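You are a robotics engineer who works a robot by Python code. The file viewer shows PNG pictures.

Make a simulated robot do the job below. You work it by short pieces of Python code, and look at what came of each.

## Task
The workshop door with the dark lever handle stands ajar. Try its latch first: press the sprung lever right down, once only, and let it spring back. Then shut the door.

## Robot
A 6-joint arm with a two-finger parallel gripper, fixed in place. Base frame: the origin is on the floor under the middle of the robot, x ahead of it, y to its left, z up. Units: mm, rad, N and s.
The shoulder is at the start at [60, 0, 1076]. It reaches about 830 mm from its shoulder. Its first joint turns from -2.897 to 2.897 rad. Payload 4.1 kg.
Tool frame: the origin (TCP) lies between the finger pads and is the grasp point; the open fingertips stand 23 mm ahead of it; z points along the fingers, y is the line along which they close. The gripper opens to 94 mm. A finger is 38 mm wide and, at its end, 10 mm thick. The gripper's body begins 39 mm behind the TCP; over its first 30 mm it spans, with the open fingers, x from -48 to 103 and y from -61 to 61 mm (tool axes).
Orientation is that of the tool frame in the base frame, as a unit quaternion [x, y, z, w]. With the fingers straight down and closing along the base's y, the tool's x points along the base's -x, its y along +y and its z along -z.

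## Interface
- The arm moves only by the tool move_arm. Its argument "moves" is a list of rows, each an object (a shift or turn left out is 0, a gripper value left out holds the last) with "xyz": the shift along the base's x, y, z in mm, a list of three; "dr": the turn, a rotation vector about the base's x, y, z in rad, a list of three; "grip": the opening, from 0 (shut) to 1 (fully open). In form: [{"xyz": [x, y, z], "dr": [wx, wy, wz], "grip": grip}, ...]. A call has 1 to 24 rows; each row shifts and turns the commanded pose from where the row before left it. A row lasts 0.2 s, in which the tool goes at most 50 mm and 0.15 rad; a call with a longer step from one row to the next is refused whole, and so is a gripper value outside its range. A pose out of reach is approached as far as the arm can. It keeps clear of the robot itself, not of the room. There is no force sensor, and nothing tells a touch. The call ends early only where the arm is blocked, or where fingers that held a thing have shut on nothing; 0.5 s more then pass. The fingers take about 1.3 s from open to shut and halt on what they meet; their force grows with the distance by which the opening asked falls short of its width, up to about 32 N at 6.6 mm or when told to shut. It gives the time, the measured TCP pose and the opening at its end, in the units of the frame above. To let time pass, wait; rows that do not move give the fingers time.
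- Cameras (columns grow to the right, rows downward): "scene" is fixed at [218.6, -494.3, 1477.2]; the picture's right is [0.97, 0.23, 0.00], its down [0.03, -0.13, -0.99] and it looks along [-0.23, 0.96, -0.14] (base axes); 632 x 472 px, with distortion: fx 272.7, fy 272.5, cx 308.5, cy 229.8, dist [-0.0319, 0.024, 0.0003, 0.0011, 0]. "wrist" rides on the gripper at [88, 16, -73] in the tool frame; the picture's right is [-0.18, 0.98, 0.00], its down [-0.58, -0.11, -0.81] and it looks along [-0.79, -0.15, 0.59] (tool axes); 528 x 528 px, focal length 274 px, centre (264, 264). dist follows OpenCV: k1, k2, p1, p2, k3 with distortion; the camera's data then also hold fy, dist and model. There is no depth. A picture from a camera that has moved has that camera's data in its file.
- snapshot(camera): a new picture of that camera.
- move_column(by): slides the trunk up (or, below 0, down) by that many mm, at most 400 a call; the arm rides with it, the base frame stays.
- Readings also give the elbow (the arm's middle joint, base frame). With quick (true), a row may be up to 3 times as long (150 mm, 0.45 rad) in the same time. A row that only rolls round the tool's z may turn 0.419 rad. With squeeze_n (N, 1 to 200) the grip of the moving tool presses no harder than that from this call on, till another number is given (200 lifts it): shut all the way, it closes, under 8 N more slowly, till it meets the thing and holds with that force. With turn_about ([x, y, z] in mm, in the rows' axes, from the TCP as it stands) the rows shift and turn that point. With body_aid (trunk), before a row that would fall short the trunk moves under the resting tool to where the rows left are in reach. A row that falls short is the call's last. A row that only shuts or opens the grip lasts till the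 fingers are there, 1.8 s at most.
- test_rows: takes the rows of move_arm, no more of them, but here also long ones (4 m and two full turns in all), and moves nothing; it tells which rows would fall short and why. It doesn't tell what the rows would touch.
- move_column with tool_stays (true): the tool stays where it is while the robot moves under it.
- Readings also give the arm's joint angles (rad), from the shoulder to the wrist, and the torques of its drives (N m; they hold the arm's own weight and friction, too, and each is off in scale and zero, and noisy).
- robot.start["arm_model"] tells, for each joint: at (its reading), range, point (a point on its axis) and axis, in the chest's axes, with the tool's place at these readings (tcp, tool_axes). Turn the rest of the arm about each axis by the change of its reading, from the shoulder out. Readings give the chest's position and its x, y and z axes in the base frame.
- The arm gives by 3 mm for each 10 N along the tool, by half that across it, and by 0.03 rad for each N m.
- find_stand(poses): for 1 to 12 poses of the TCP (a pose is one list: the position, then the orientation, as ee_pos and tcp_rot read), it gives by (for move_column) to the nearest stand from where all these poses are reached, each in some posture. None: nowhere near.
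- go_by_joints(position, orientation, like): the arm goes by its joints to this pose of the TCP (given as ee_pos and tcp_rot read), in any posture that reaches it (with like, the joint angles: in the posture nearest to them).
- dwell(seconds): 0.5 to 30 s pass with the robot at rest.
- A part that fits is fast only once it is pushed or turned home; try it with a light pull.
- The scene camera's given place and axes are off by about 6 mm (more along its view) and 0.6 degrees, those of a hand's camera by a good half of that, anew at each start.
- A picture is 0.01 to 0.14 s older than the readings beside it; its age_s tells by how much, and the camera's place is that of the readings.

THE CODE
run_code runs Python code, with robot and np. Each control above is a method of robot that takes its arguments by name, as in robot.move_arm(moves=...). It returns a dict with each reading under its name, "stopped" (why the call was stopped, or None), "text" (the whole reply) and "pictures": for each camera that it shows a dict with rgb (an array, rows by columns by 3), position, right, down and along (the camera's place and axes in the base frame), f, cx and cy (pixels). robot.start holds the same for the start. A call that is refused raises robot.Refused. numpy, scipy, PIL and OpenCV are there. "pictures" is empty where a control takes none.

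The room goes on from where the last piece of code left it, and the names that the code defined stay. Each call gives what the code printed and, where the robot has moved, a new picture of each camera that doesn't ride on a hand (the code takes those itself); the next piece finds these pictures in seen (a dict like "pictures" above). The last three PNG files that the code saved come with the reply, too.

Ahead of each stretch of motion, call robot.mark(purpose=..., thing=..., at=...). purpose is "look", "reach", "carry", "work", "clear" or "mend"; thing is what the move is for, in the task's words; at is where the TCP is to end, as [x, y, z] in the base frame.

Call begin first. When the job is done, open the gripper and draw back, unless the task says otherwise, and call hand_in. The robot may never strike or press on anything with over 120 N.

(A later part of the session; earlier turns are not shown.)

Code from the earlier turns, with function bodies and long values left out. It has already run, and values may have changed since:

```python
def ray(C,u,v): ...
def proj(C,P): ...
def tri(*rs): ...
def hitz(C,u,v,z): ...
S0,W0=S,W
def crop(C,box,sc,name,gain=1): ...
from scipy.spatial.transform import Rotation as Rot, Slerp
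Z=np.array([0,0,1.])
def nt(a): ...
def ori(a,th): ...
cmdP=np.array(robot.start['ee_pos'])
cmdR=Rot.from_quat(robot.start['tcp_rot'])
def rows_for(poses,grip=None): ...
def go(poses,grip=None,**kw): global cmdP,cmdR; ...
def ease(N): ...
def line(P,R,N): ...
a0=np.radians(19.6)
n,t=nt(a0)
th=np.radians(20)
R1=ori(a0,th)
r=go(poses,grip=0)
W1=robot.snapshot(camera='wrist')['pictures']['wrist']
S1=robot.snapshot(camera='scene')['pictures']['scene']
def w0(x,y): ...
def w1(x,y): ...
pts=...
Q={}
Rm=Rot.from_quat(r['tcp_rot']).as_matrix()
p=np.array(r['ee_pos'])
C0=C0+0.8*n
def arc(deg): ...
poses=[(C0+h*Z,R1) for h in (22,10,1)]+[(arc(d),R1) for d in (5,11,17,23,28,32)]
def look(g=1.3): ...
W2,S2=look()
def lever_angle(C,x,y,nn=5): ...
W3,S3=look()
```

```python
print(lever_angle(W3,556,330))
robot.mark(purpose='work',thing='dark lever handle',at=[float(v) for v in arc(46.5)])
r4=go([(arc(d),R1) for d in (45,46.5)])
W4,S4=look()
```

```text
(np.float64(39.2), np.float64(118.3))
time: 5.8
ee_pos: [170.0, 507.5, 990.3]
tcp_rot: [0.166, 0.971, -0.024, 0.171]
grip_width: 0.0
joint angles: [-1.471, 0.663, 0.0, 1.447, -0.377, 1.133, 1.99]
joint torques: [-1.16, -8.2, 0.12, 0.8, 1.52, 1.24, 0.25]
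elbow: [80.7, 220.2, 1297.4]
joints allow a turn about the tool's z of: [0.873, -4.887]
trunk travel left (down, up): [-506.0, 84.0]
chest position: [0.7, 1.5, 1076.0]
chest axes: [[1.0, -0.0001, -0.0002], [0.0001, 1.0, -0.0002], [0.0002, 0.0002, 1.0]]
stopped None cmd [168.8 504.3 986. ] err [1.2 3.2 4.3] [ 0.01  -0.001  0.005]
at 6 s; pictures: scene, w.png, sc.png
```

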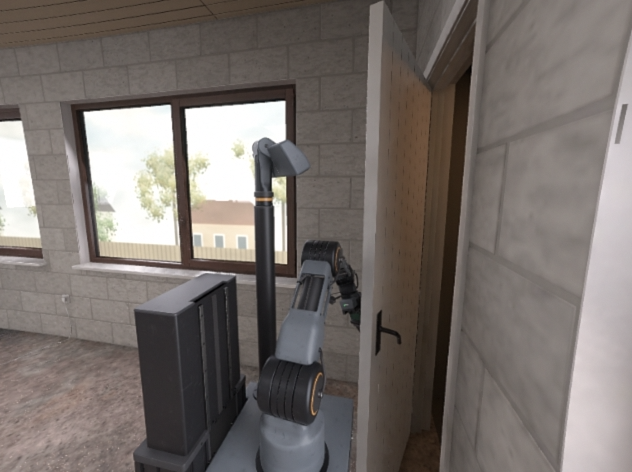

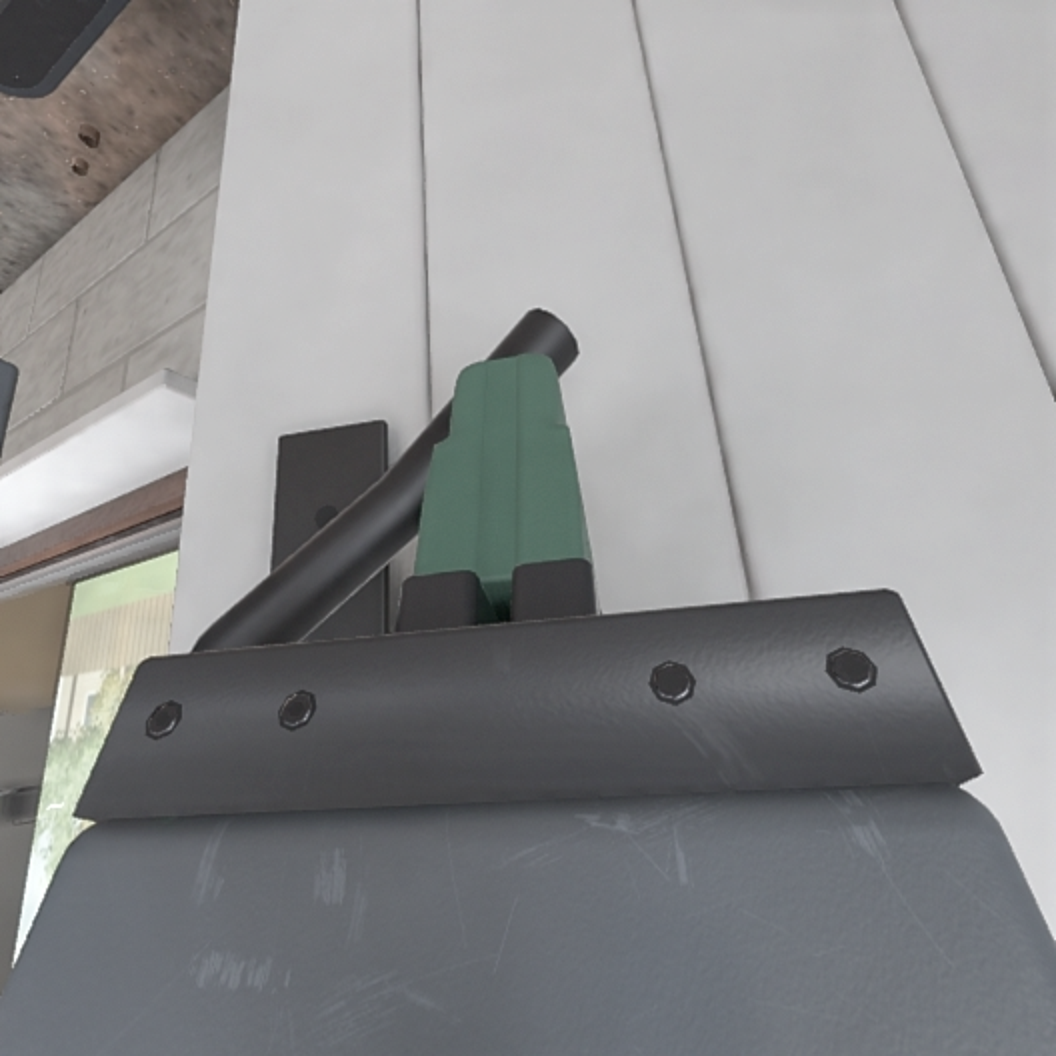

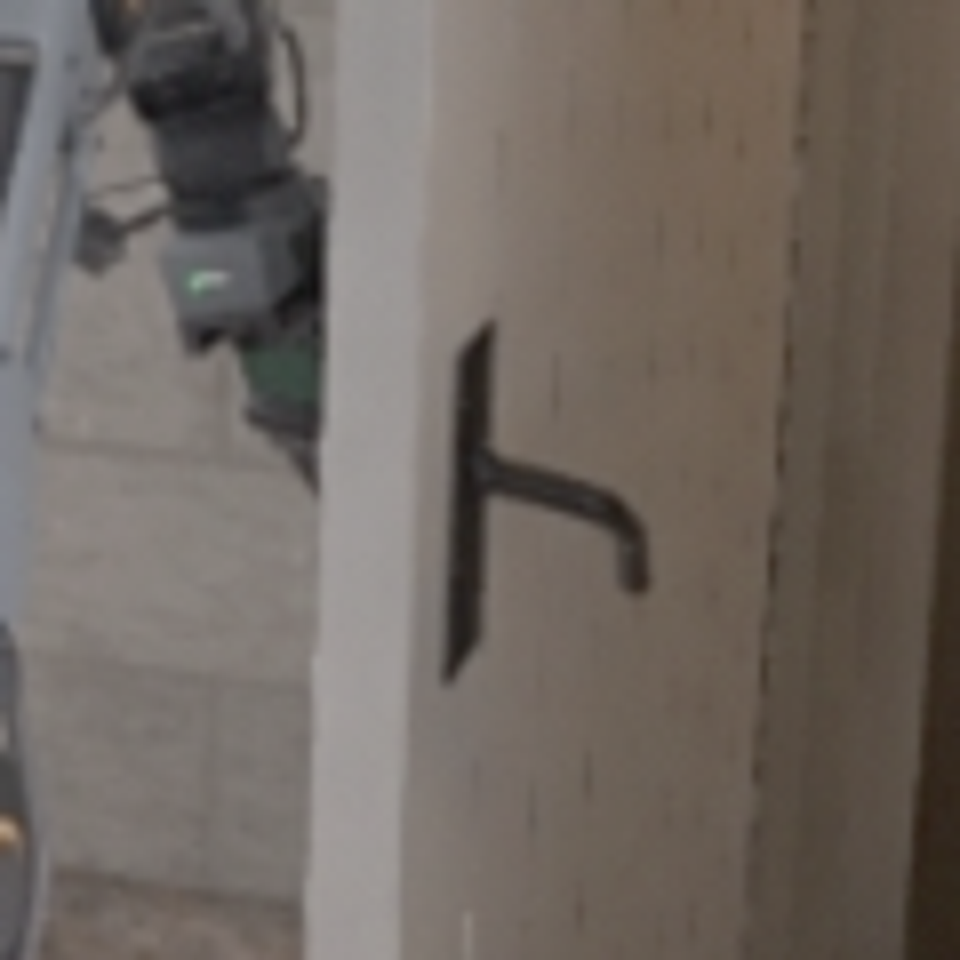

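```python
print(lever_angle(W4,560,331))
th2=np.radians(55);R2=ori(a0,th2)
P2=17*n+548*t+1098*Z
robot.mark(purpose='clear',thing='dark lever handle',at=[float(v) for v in P2])
poses=[(arc(d),R1) for d in (41,31,19,7)]+[(C0+8*Z,R1)]
A=C0+8*Z
for s,h in ((0.10,0.40),(0.32,0.68),(0.55,0.85),(0.77,0.95),(0.93,0.99),(1,1)):
    p=A+(P2-A)*s;p[2]=A[2]+(P2[2]-A[2])*h
    poses.append((p,ori(a0,th+(th2-th)*s)))
print(robot.test_rows(moves=rows_for(poses))['text'])
r5=go(poses)
W5,S5=look()
```

```text
(np.float64(39.8), np.float64(118.7))
every row is in reach
time: 8.3
ee_pos: [199.4, 512.3, 1097.2]
tcp_rot: [0.151, 0.874, -0.079, 0.454]
grip_width: 0.0
joint angles: [-1.566, 0.719, 0.0, 1.22, -0.883, 1.616, 2.063]
joint torques: [0.36, -17.23, 0.03, -6.54, -0.94, 0.28, 0.17]
elbow: [62.5, 231.4, 1286.7]
joints allow a turn about the tool's z of: [0.873, -5.061]
trunk travel left (down, up): [-506.0, 84.0]
chest position: [0.4, 1.5, 1075.8]
chest axes: [[1.0, 0.0, 0.0001], [0.0, 1.0, -0.0003], [-0.0001, 0.0003, 1.0]]
stopped None cmd [ 199.8  510.5 1098. ] err [-0.4  1.8 -0.8] [-0.     0.002 -0.001]
at 8 s; pictures: scene, w.png, sc.png
```

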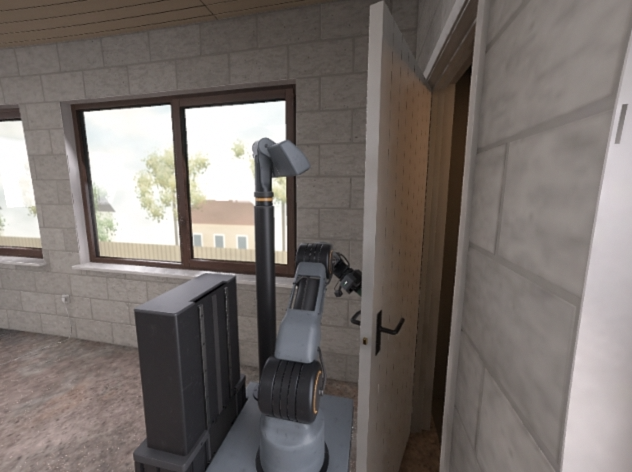

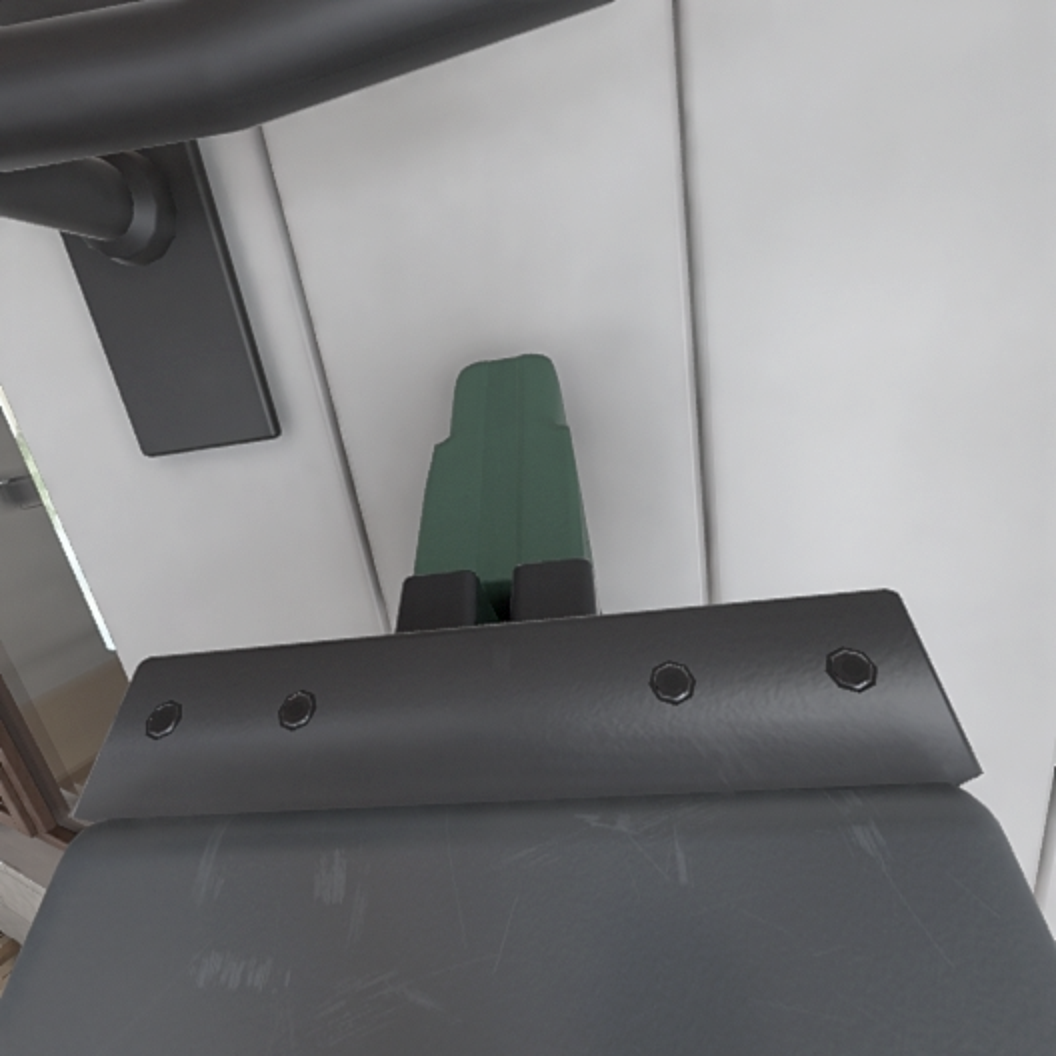

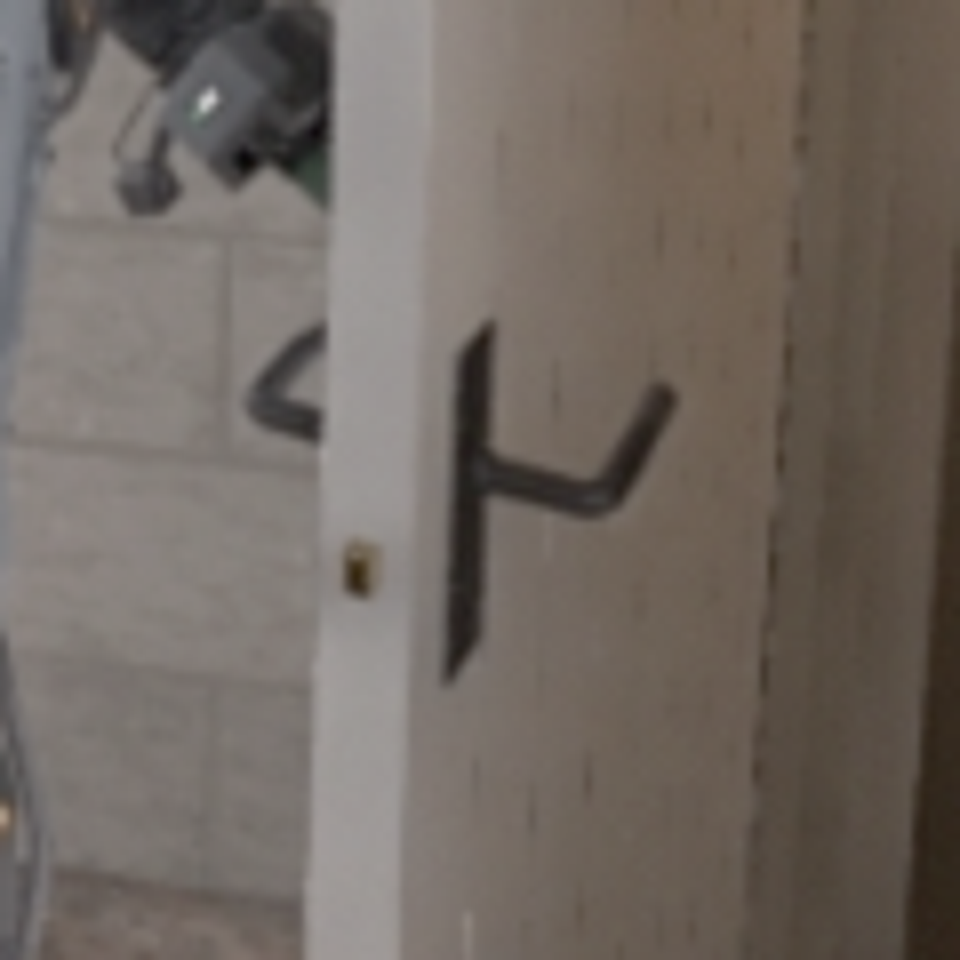

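```python
H=np.array([443,1080,0.]);Pc=30*n+548*t+1098*Z
def door(adeg):
    a=np.radians(adeg);return (H+Rot.from_rotvec([0,0,a0-a]).apply(Pc-H),ori(a,th2))
poses=[(P2+6*n,R2),(P2+12*n,R2)]+[door(a) for a in (19.0,18.1,16.9,15.4,13.7,12.0,10.3,8.6,7.0,5.6,4.4,3.4,2.6,2.1,1.8)]
print(door(0)[0],robot.test_rows(moves=rows_for(poses+[door(-2)]))['text'])
robot.mark(purpose='work',thing='workshop door',at=[float(v) for v in door(0)[0]])
r6=go(poses)
W6,S6=look();crop(S6,(380,230,520,390),6,'sc.png',1.4)
```

```text
[ 417.95624375  461.97290559 1098.        ] every row is in reach
time: 12.3
ee_pos: [398.2, 464.0, 1095.4]
tcp_rot: [0.015, 0.887, -0.008, 0.461]
grip_width: 0.0
joint angles: [-1.178, 0.545, 0.0, 1.517, -1.119, 1.018, 1.815]
joint torques: [1.21, -15.24, 0.43, -7.12, -0.84, 0.19, 0.1]
elbow: [133.2, 179.4, 1325.0]
joints allow a turn about the tool's z of: [1.047, -4.712]
trunk travel left (down, up): [-506.0, 84.0]
chest position: [0.4, 1.4, 1075.8]
chest axes: [[1.0, 0.0, 0.0001], [0.0, 1.0, -0.0002], [-0.0001, 0.0002, 1.0]]
stopped None cmd [ 398.6  463.1 1098. ] err [-0.4  0.9 -2.6] [-0.     0.001 -0.003]
at 12 s; pictures: scene, w.png, sc.png
```

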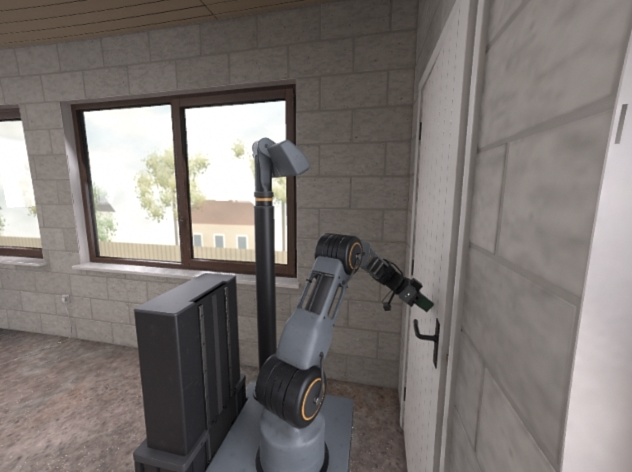

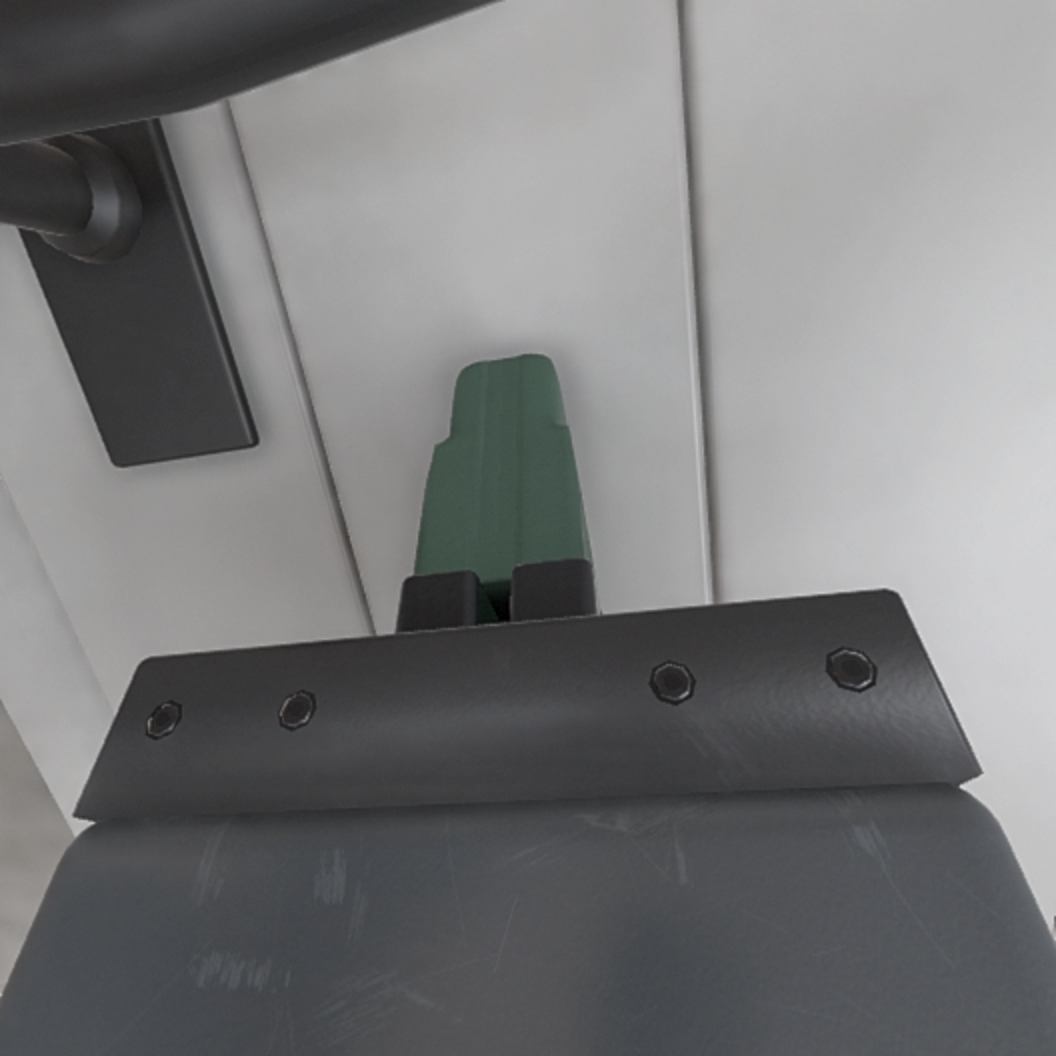

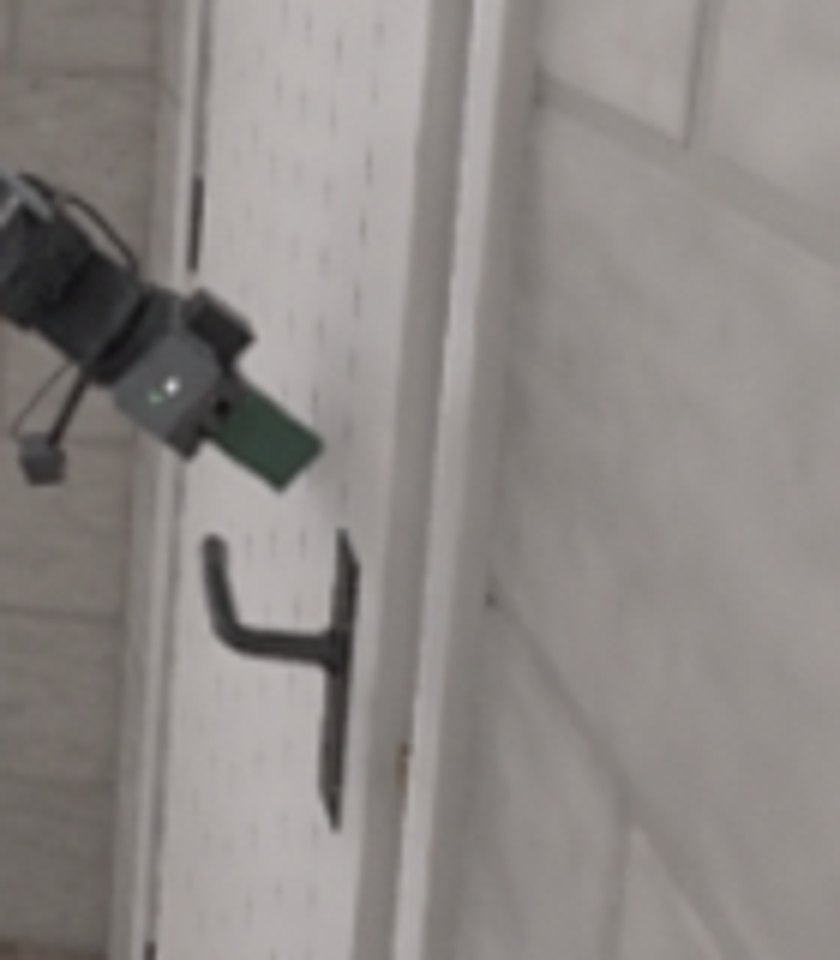

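```python
robot.mark(purpose='work',thing='workshop door',at=[float(v) for v in door(-0.5)[0]])
r7=go([door(a) for a in (1.4,0.9,0.4,-0.1,-0.5)])
W7,S7=look();crop(S7,(380,230,520,390),6,'sc.png',1.4)
```

```text
time: 13.6
ee_pos: [411.0, 461.8, 1096.8]
tcp_rot: [0.0, 0.889, -0.001, 0.458]
grip_width: 0.0
joint angles: [-1.141, 0.546, 0.0, 1.51, -1.115, 0.965, 1.772]
joint torques: [12.1, -19.27, 0.16, -13.36, -4.76, -0.63, -0.03]
elbow: [141.8, 177.4, 1325.4]
joints allow a turn about the tool's z of: [1.222, -4.712]
trunk travel left (down, up): [-506.0, 84.0]
chest position: [-3.5, 0.3, 1076.0]
chest axes: [[1.0, 0.0019, 0.0031], [-0.0019, 1.0, 0.0003], [-0.0031, -0.0003, 1.0]]
stopped None cmd [ 423.4  461.8 1098. ] err [-12.4   0.   -1.2] [-0.002  0.008 -0.01 ]
at 14 s; pictures: scene, w.png, sc.png
```

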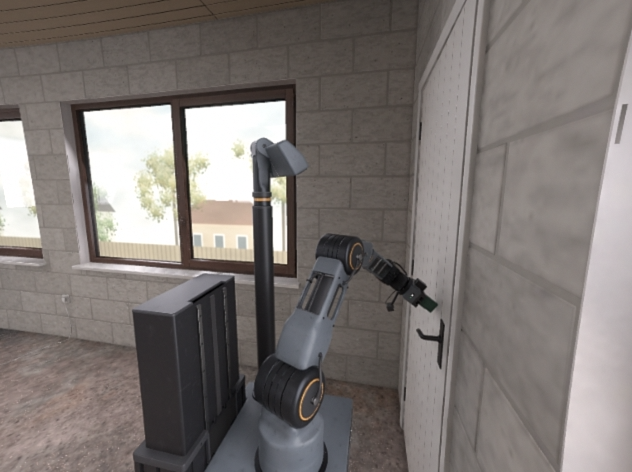

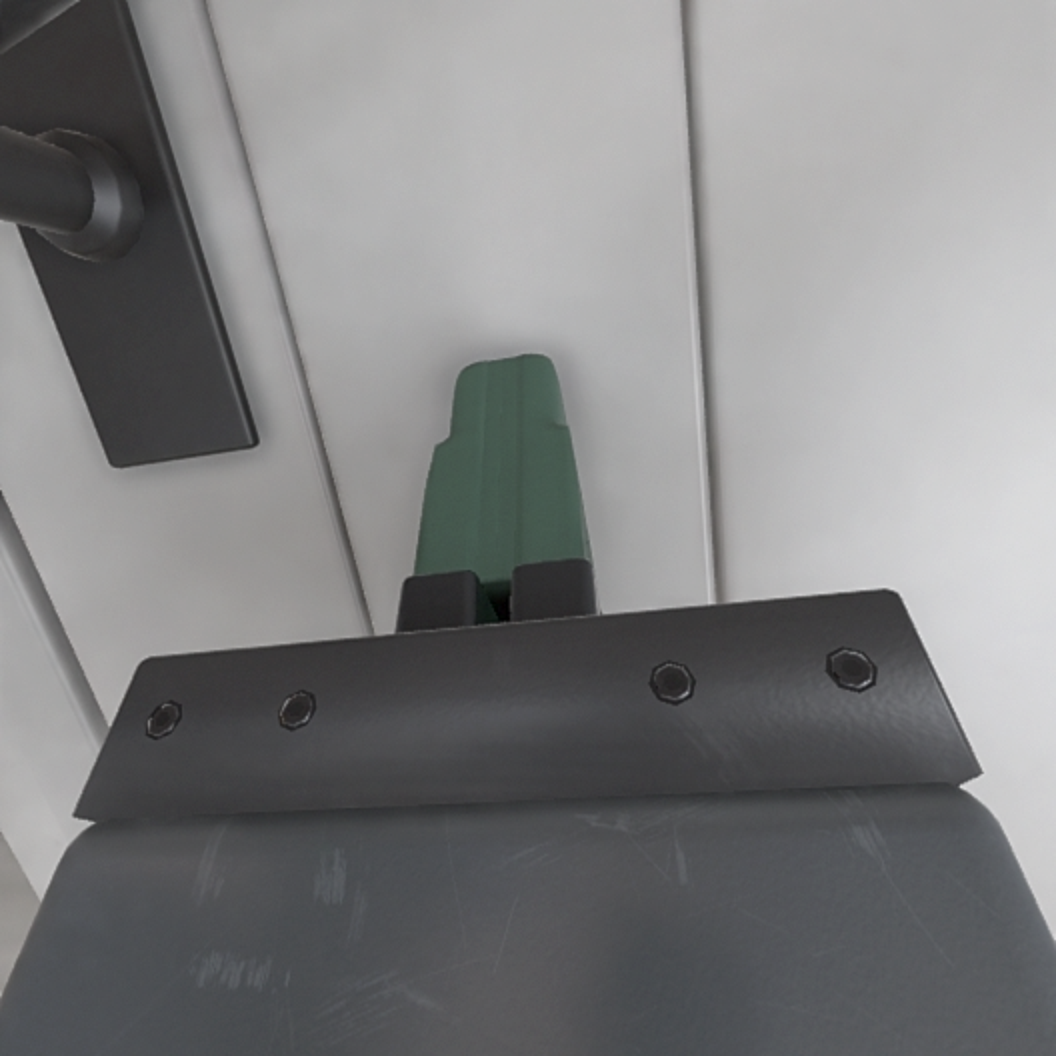

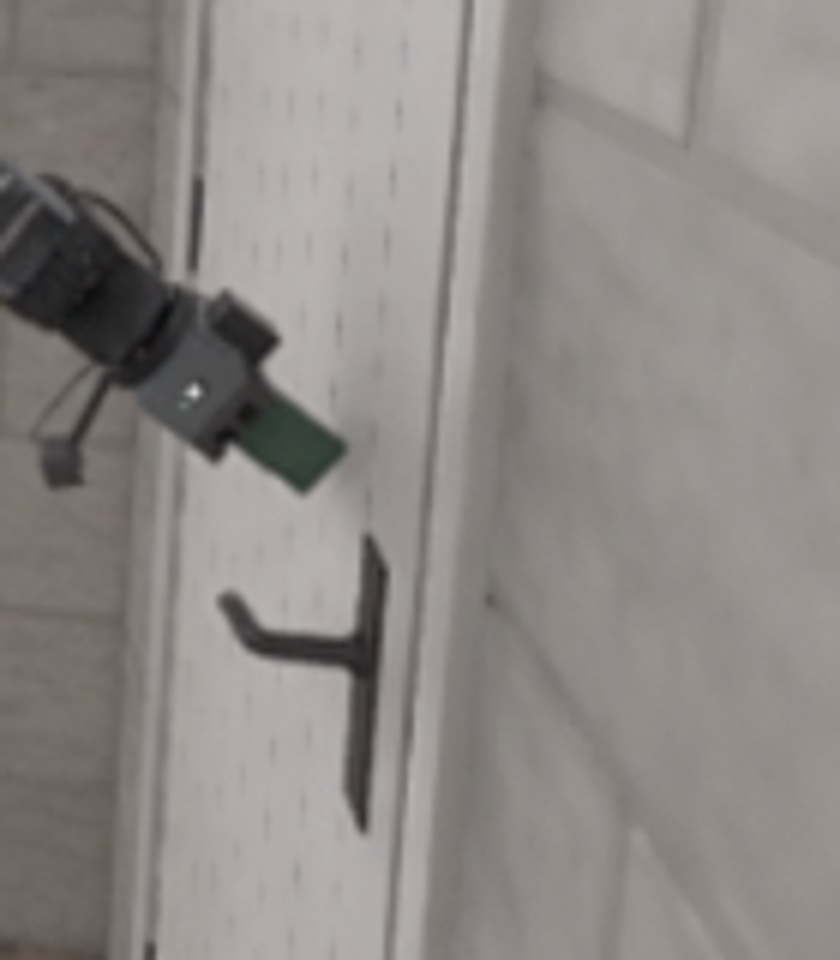

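```python
am=robot.start['arm_model']
def jac(q):
    pts=np.array(am['point'],float);ax=np.array(am['axis'],float);tcp=np.array(am['tcp'],float)
    for i in range(7):
        if i==2: continue
        Rr=Rot.from_rotvec(ax[i]*(q[i]-am['at'][i]))
        for j in range(i+1,7): pts[j]=pts[i]+Rr.apply(pts[j]-pts[i]);ax[j]=Rr.apply(ax[j])
        tcp=pts[i]+Rr.apply(tcp-pts[i])
    return pts,ax,tcp
def force(r,ref,off):
    pts,ax,tcp=jac(r['joint angles']);J=np.array([np.cross(ax[i],tcp+off-pts[i]) for i in range(7)])/1000
    return -np.linalg.lstsq(J,np.array(r['joint torques'])-ref['joint torques'],rcond=None)[0].round(1)
print('force on tool',force(r7,r6,np.array([28,0,0])))
def lever_pt(adeg,ph,rr=118.5,dz=-4.8,nn=3):
    f=np.radians(ph);P=nn*n+(456.3+rr*np.cos(f)+dz*np.sin(f))*t+(1020.3-rr*np.sin(f)+dz*np.cos(f))*Z
    return H+Rot.from_rotvec([0,0,a0-np.radians(adeg)]).apply(P-H)
print('S6',(proj(S6,lever_pt(1.6,0))+.5-[380,230])*6)
for ph in (0,10,15,20,25,30): print(ph,(proj(S7,lever_pt(0.4,ph))+.5-[380,230])*6)
crop(S7,(400,0,500,130),7,'a.png',1.3);crop(W7,(0,200,120,470),4,'b.png',1)
```

```text
force on tool [-28.3  -5.8  -7.1]
S6 [205.58649463 552.44046421]
0 [227.7396683 555.593758 ]
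10 [226.36877465 589.80642627]
15 [226.03028221 607.59287458]
20 [225.92680898 625.71775316]
25 [226.06054209 644.09285183]
30 [226.43315153 662.62790803]
at 14 s; pictures: a.png, b.png
```

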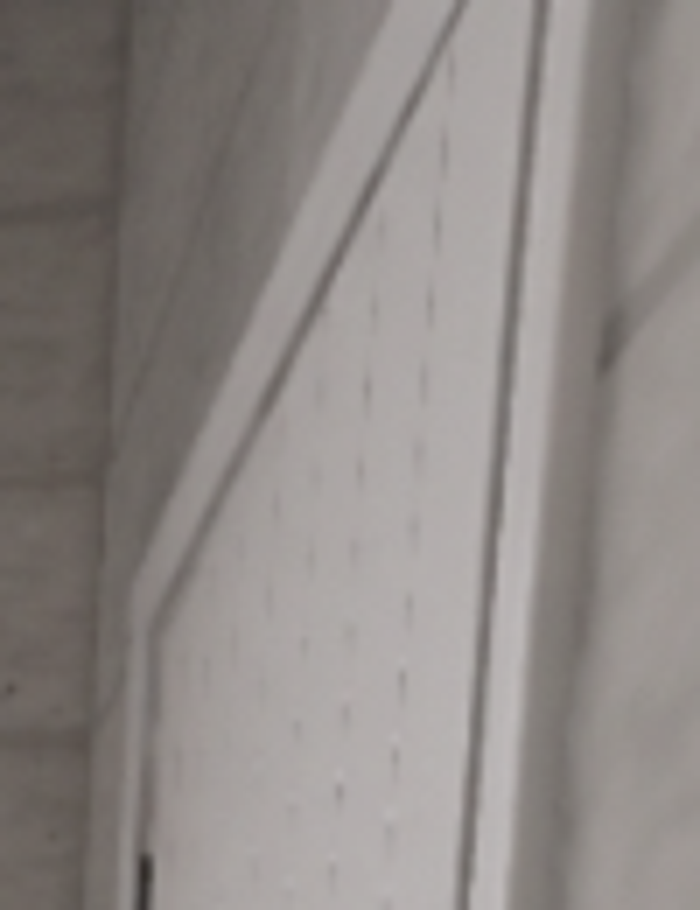

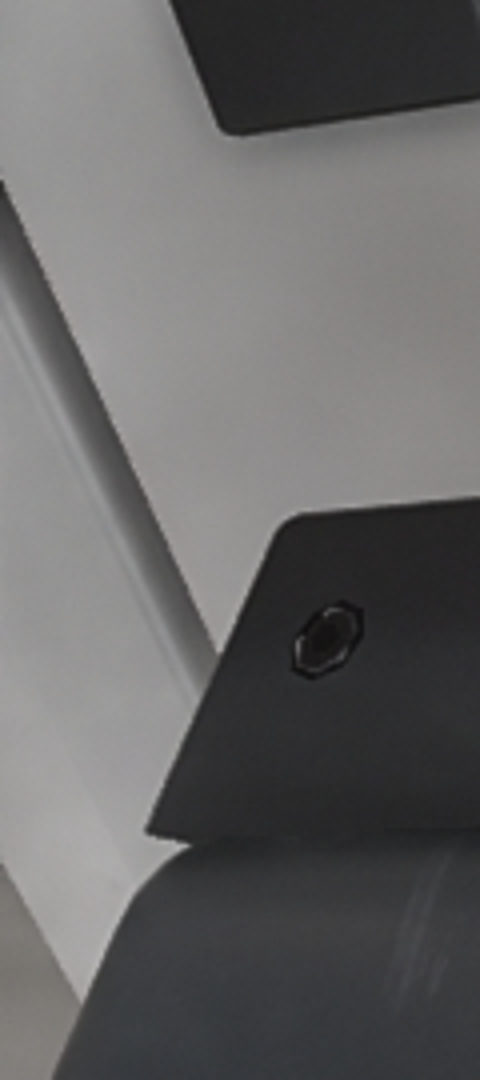

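```python
Rk=cmdR;X=np.array([1.,0,0]);Pk=cmdP.copy()
robot.mark(purpose='work',thing='workshop door',at=[float(v) for v in Pk+10*X])
r8=go([(Pk+d*X,Rk) for d in (3,7,10)])
print('force on tool',force(r8,r6,np.array([28,0,0])))
W8,S8=look();crop(S8,(380,230,520,390),6,'sc.png',1.4)
```

```text
time: 14.7
ee_pos: [412.8, 461.9, 1096.4]
tcp_rot: [-0.001, 0.89, 0.001, 0.456]
grip_width: 0.0
joint angles: [-1.136, 0.552, 0.0, 1.503, -1.112, 0.96, 1.763]
joint torques: [19.42, -20.2, 0.3, -15.93, -6.49, -0.59, -0.11]
elbow: [143.0, 177.0, 1323.3]
joints allow a turn about the tool's z of: [1.222, -4.712]
trunk travel left (down, up): [-506.0, 84.0]
chest position: [-4.7, 0.1, 1076.2]
chest axes: [[1.0, 0.0018, 0.0046], [-0.0018, 1.0, 0.0005], [-0.0046, -0.0005, 1.0]]
stopped None cmd [ 433.4  461.8 1098. ] err [-20.6   0.1  -1.6] [ 0.001  0.013 -0.006]
force on tool [-45.3  -7.1  -8.9]
at 15 s; pictures: scene, w.png, sc.png
```

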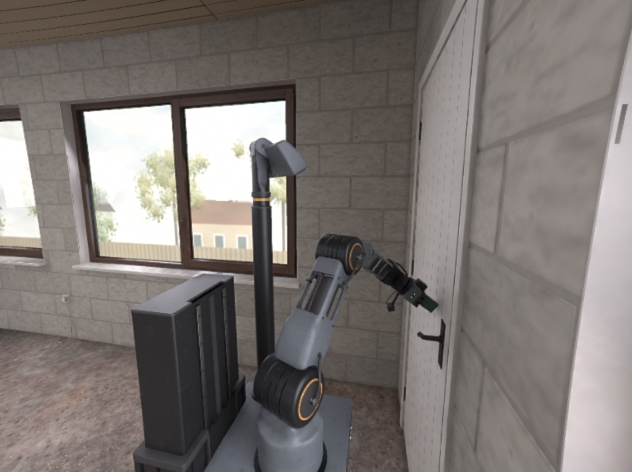

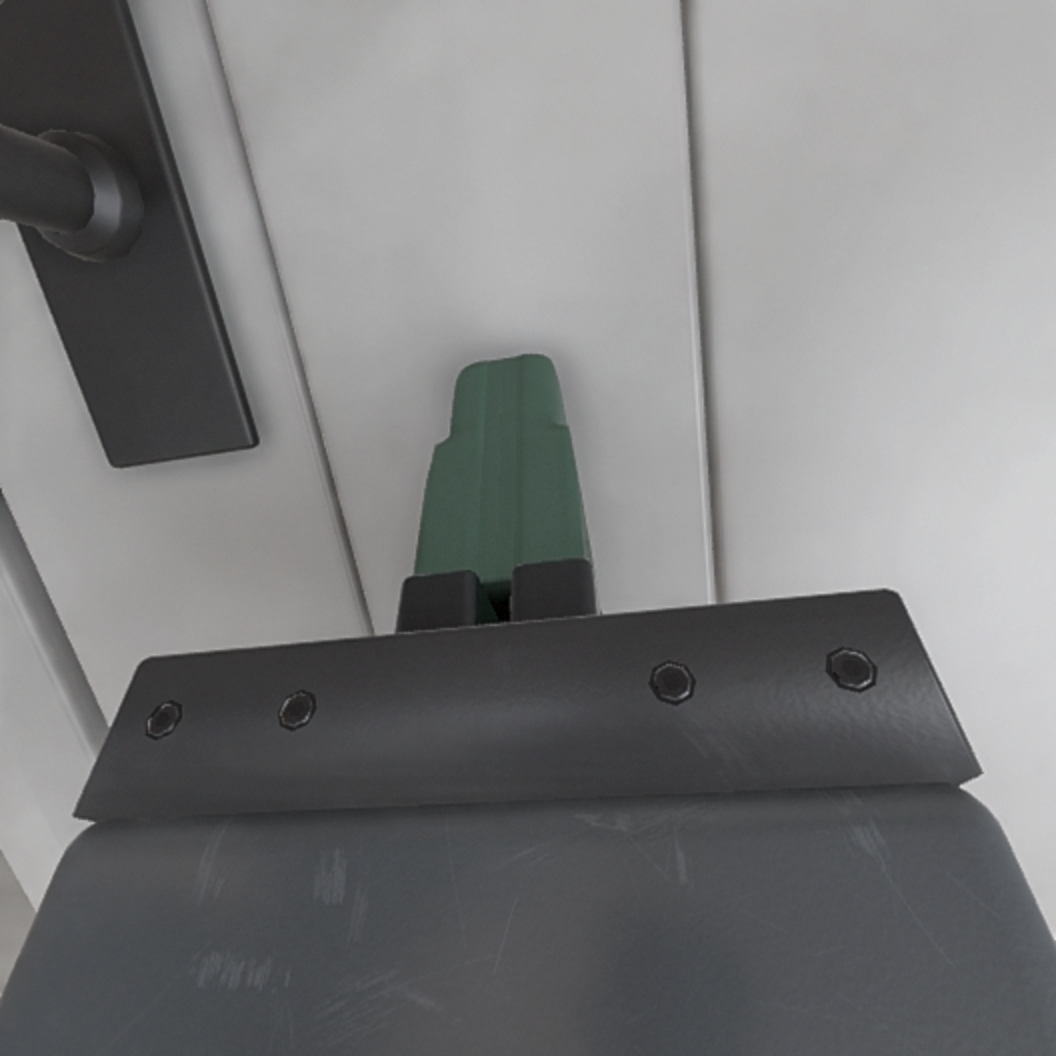

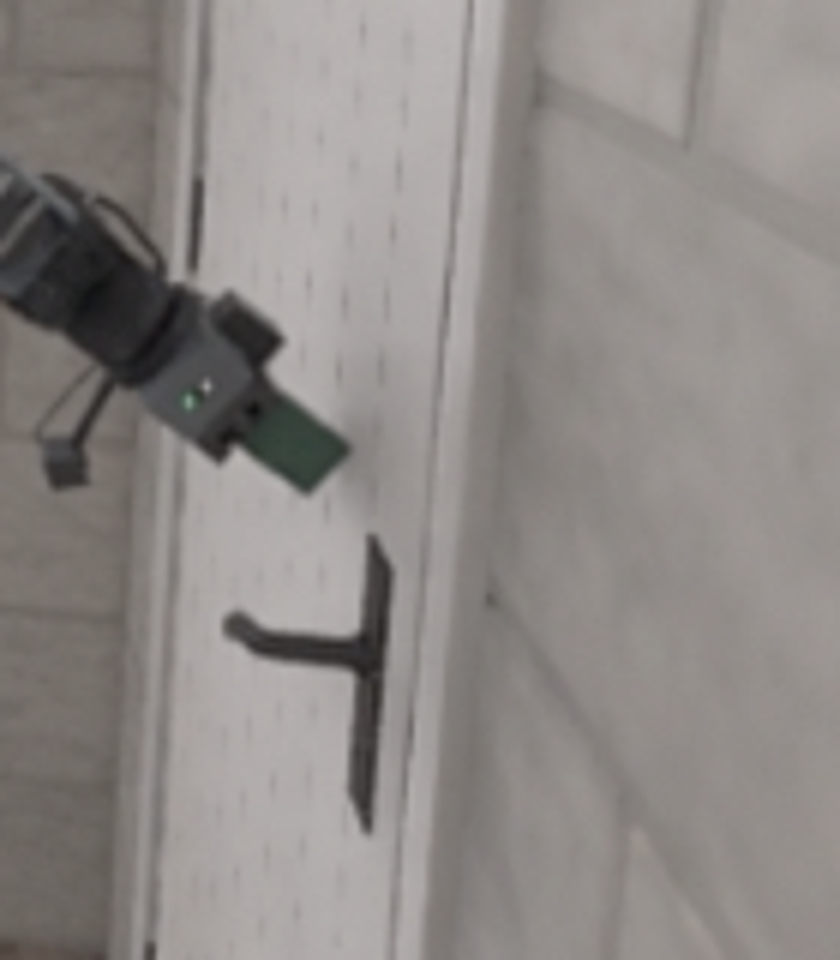

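```python
robot.mark(purpose='work',thing='workshop door',at=[float(v) for v in Pk+17*X])
r9=go([(Pk+d*X,Rk) for d in (12.5,15,17)])
print('force on tool',force(r9,r6,np.array([28,0,0])))
W9,S9=look();crop(S9,(380,230,520,390),6,'sc.png',1.4)
```

```text
time: 15.8
ee_pos: [422.3, 461.3, 1096.3]
tcp_rot: [-0.001, 0.89, 0.0, 0.456]
grip_width: 0.0
joint angles: [-1.131, 0.557, 0.0, 1.492, -1.114, 0.956, 1.754]
joint torques: [4.66, -15.18, 0.18, -7.78, -1.74, 0.11, 0.14]
elbow: [145.4, 176.7, 1322.3]
joints allow a turn about the tool's z of: [1.222, -4.712]
trunk travel left (down, up): [-506.0, 84.0]
chest position: [-0.6, 0.2, 1075.9]
chest axes: [[1.0, -0.0025, 0.0012], [0.0025, 1.0, 0.0002], [-0.0012, -0.0002, 1.0]]
stopped in row 3: the arm was blocked; the commanded pose is now the measured one
stopped stopped in row 3: the arm was blocked; the commanded pose is now the measured one cmd [ 440.4  461.8 1098. ] err [-18.1  -0.5  -1.7] [-0.001  0.013 -0.007]
force on tool [-7.9 -0.5  0.1]
at 16 s; pictures: scene, w.png, sc.png
```

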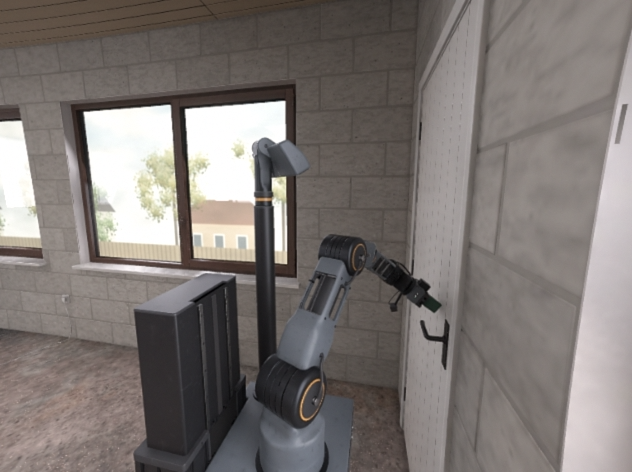

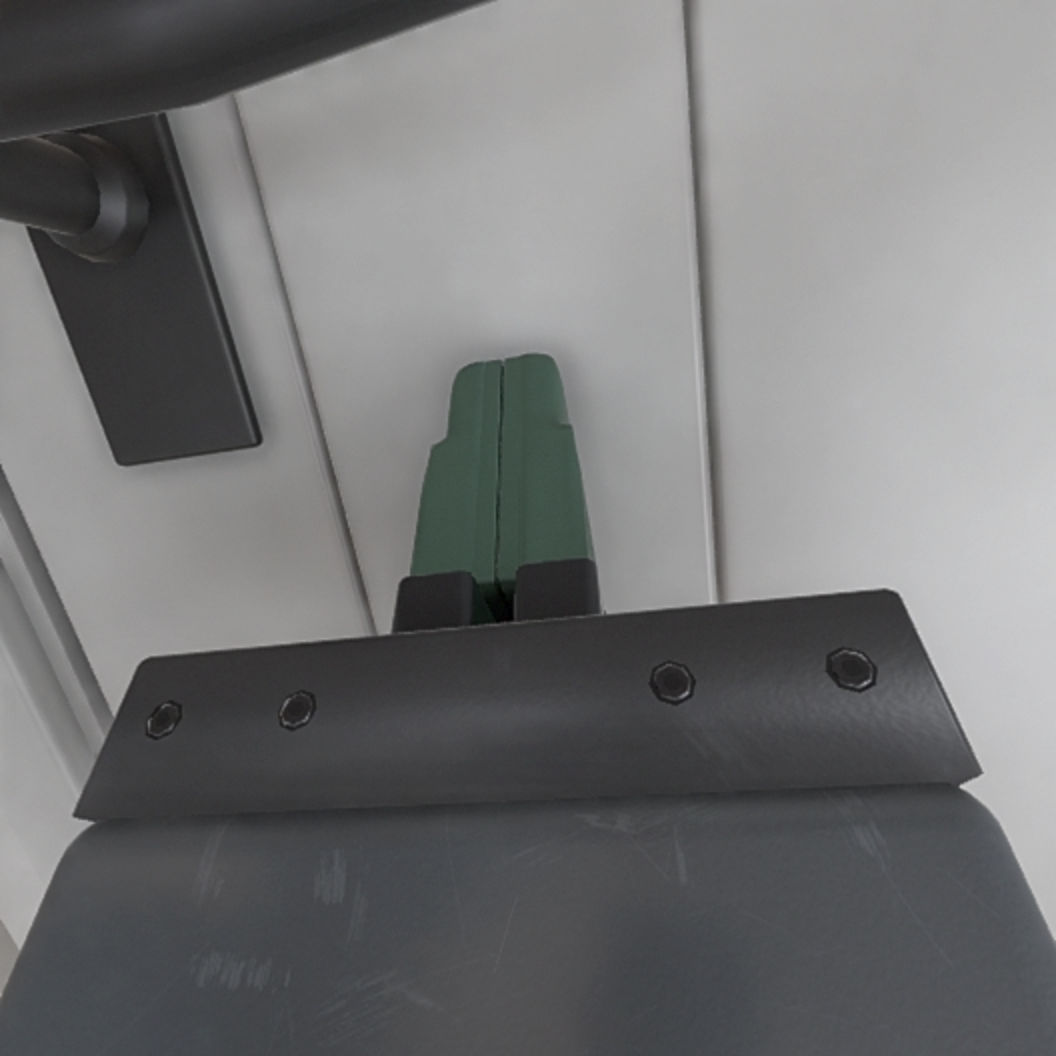

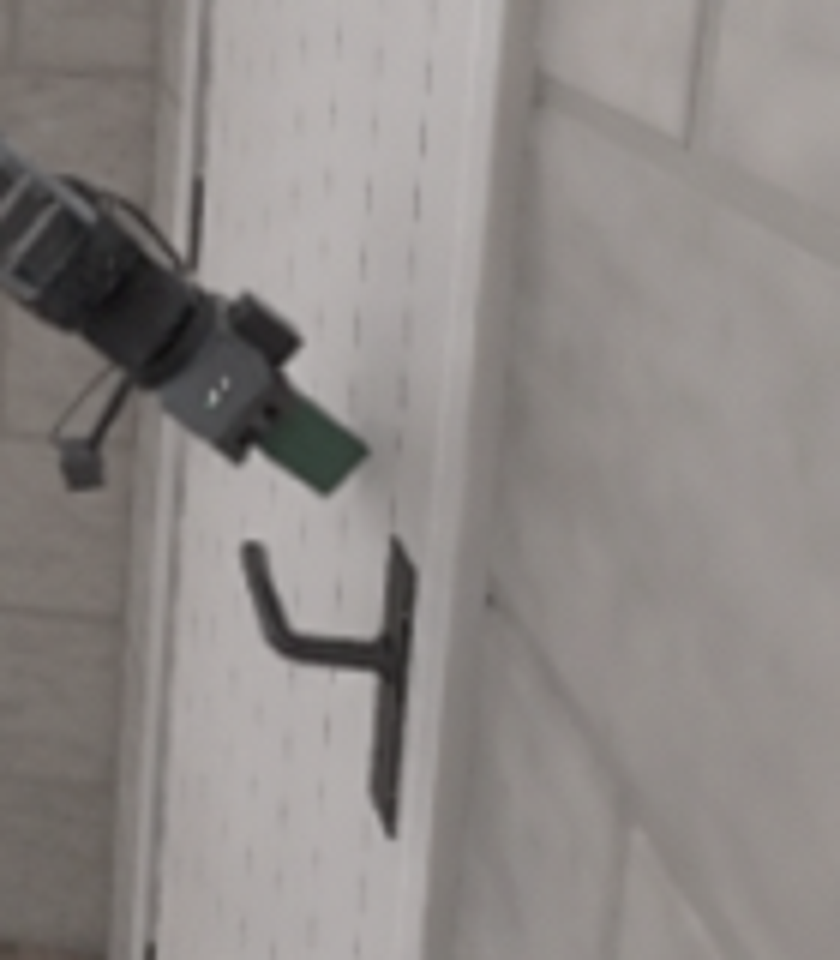

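```python
cmdP=np.array(r9['ee_pos']);cmdR=Rot.from_quat(r9['tcp_rot'])
Pe=cmdP+np.array([-140,-25,50.])
robot.mark(purpose='clear',thing='workshop door',at=[float(v) for v in Pe])
poses=line(Pe,cmdR,8);rows=rows_for(poses)
for q in rows[1:]: q['grip']=1
r10=robot.move_arm(moves=rows);print(r10['text'])
W10,S10=look(1.0);crop(S10,(380,230,520,390),6,'sc.png',1.4)
def cen(C):
    g=C['rgb'].astype(float).mean(2)[346:373,437:453];m=np.clip(100-g,0,None);yy,xx=np.indices(g.shape);return (m*xx).sum()/m.sum(),(m*yy).sum()/m.sum()
print([np.round(cen(C),2) for C in (S7,S8,S9,S10)])
```

```text
time: 17.7
ee_pos: [283.6, 437.3, 1145.9]
tcp_rot: [-0.001, 0.89, 0.002, 0.455]
grip_width: 93.7
joint angles: [-1.389, 0.297, 0.0, 1.726, -1.047, 1.171, 1.855]
joint torques: [1.0, -12.1, 0.02, -7.23, -0.89, 0.22, 0.06]
elbow: [83.0, 122.9, 1366.8]
joints allow a turn about the tool's z of: [1.047, -4.712]
trunk travel left (down, up): [-506.0, 84.0]
chest position: [-0.3, -0.0, 1076.6]
chest axes: [[1.0, 0.0001, 0.0001], [-0.0001, 1.0, -0.0002], [-0.0001, 0.0002, 1.0]]
[array([3.47, 9.4 ]), array([3.63, 9.3 ]), array([7.29, 9.78]), array([7.29, 9.79])]
at 18 s; pictures: scene, w.png, sc.png
```

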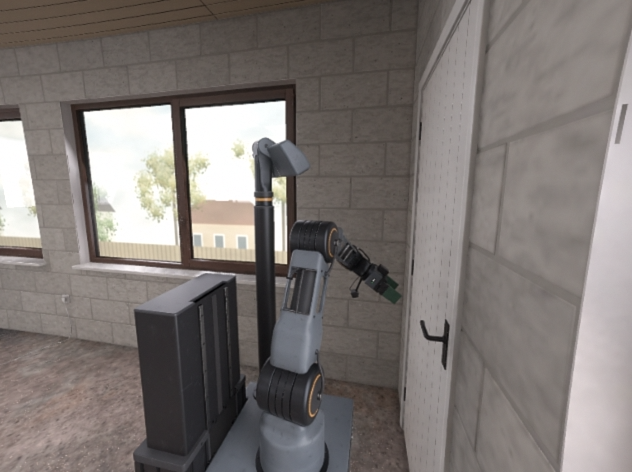

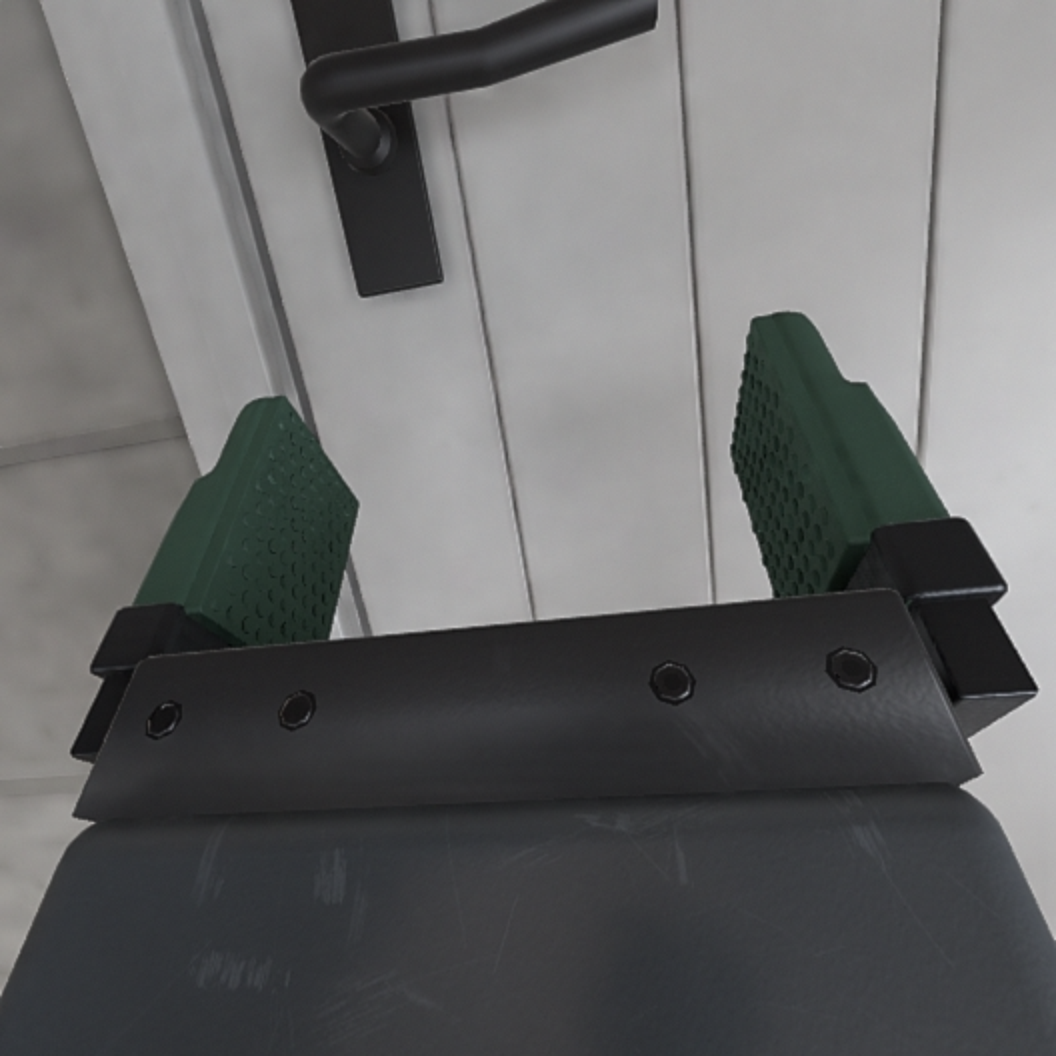

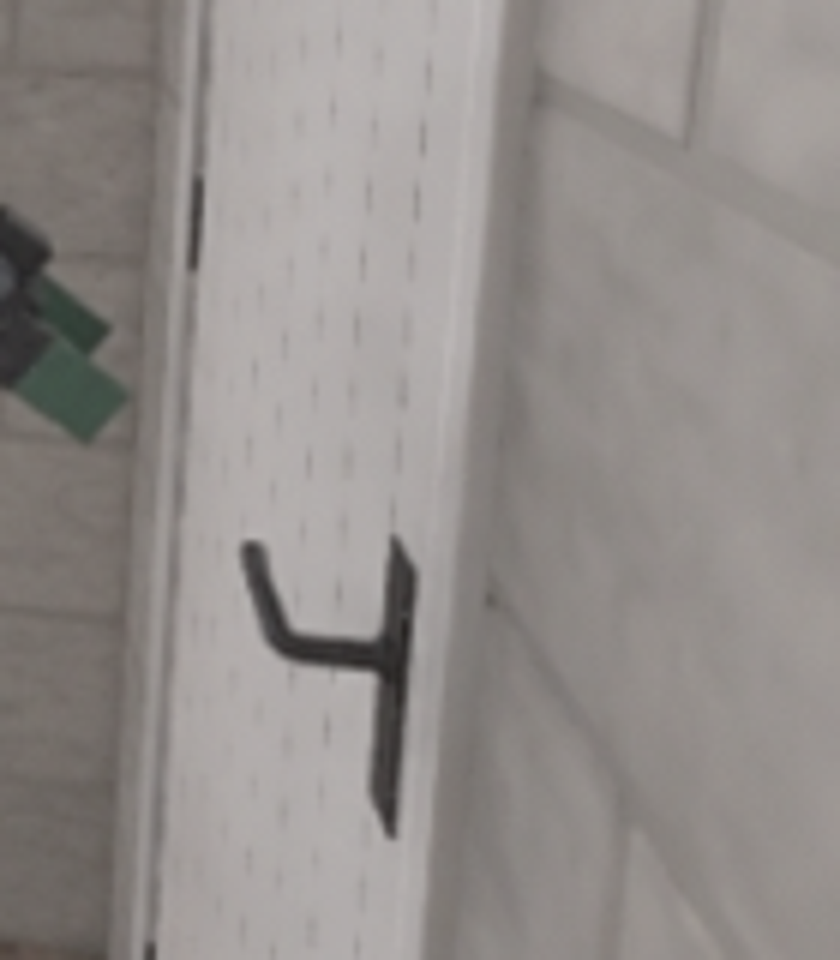

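Request:
hand_in()

```text
Handed in.
```

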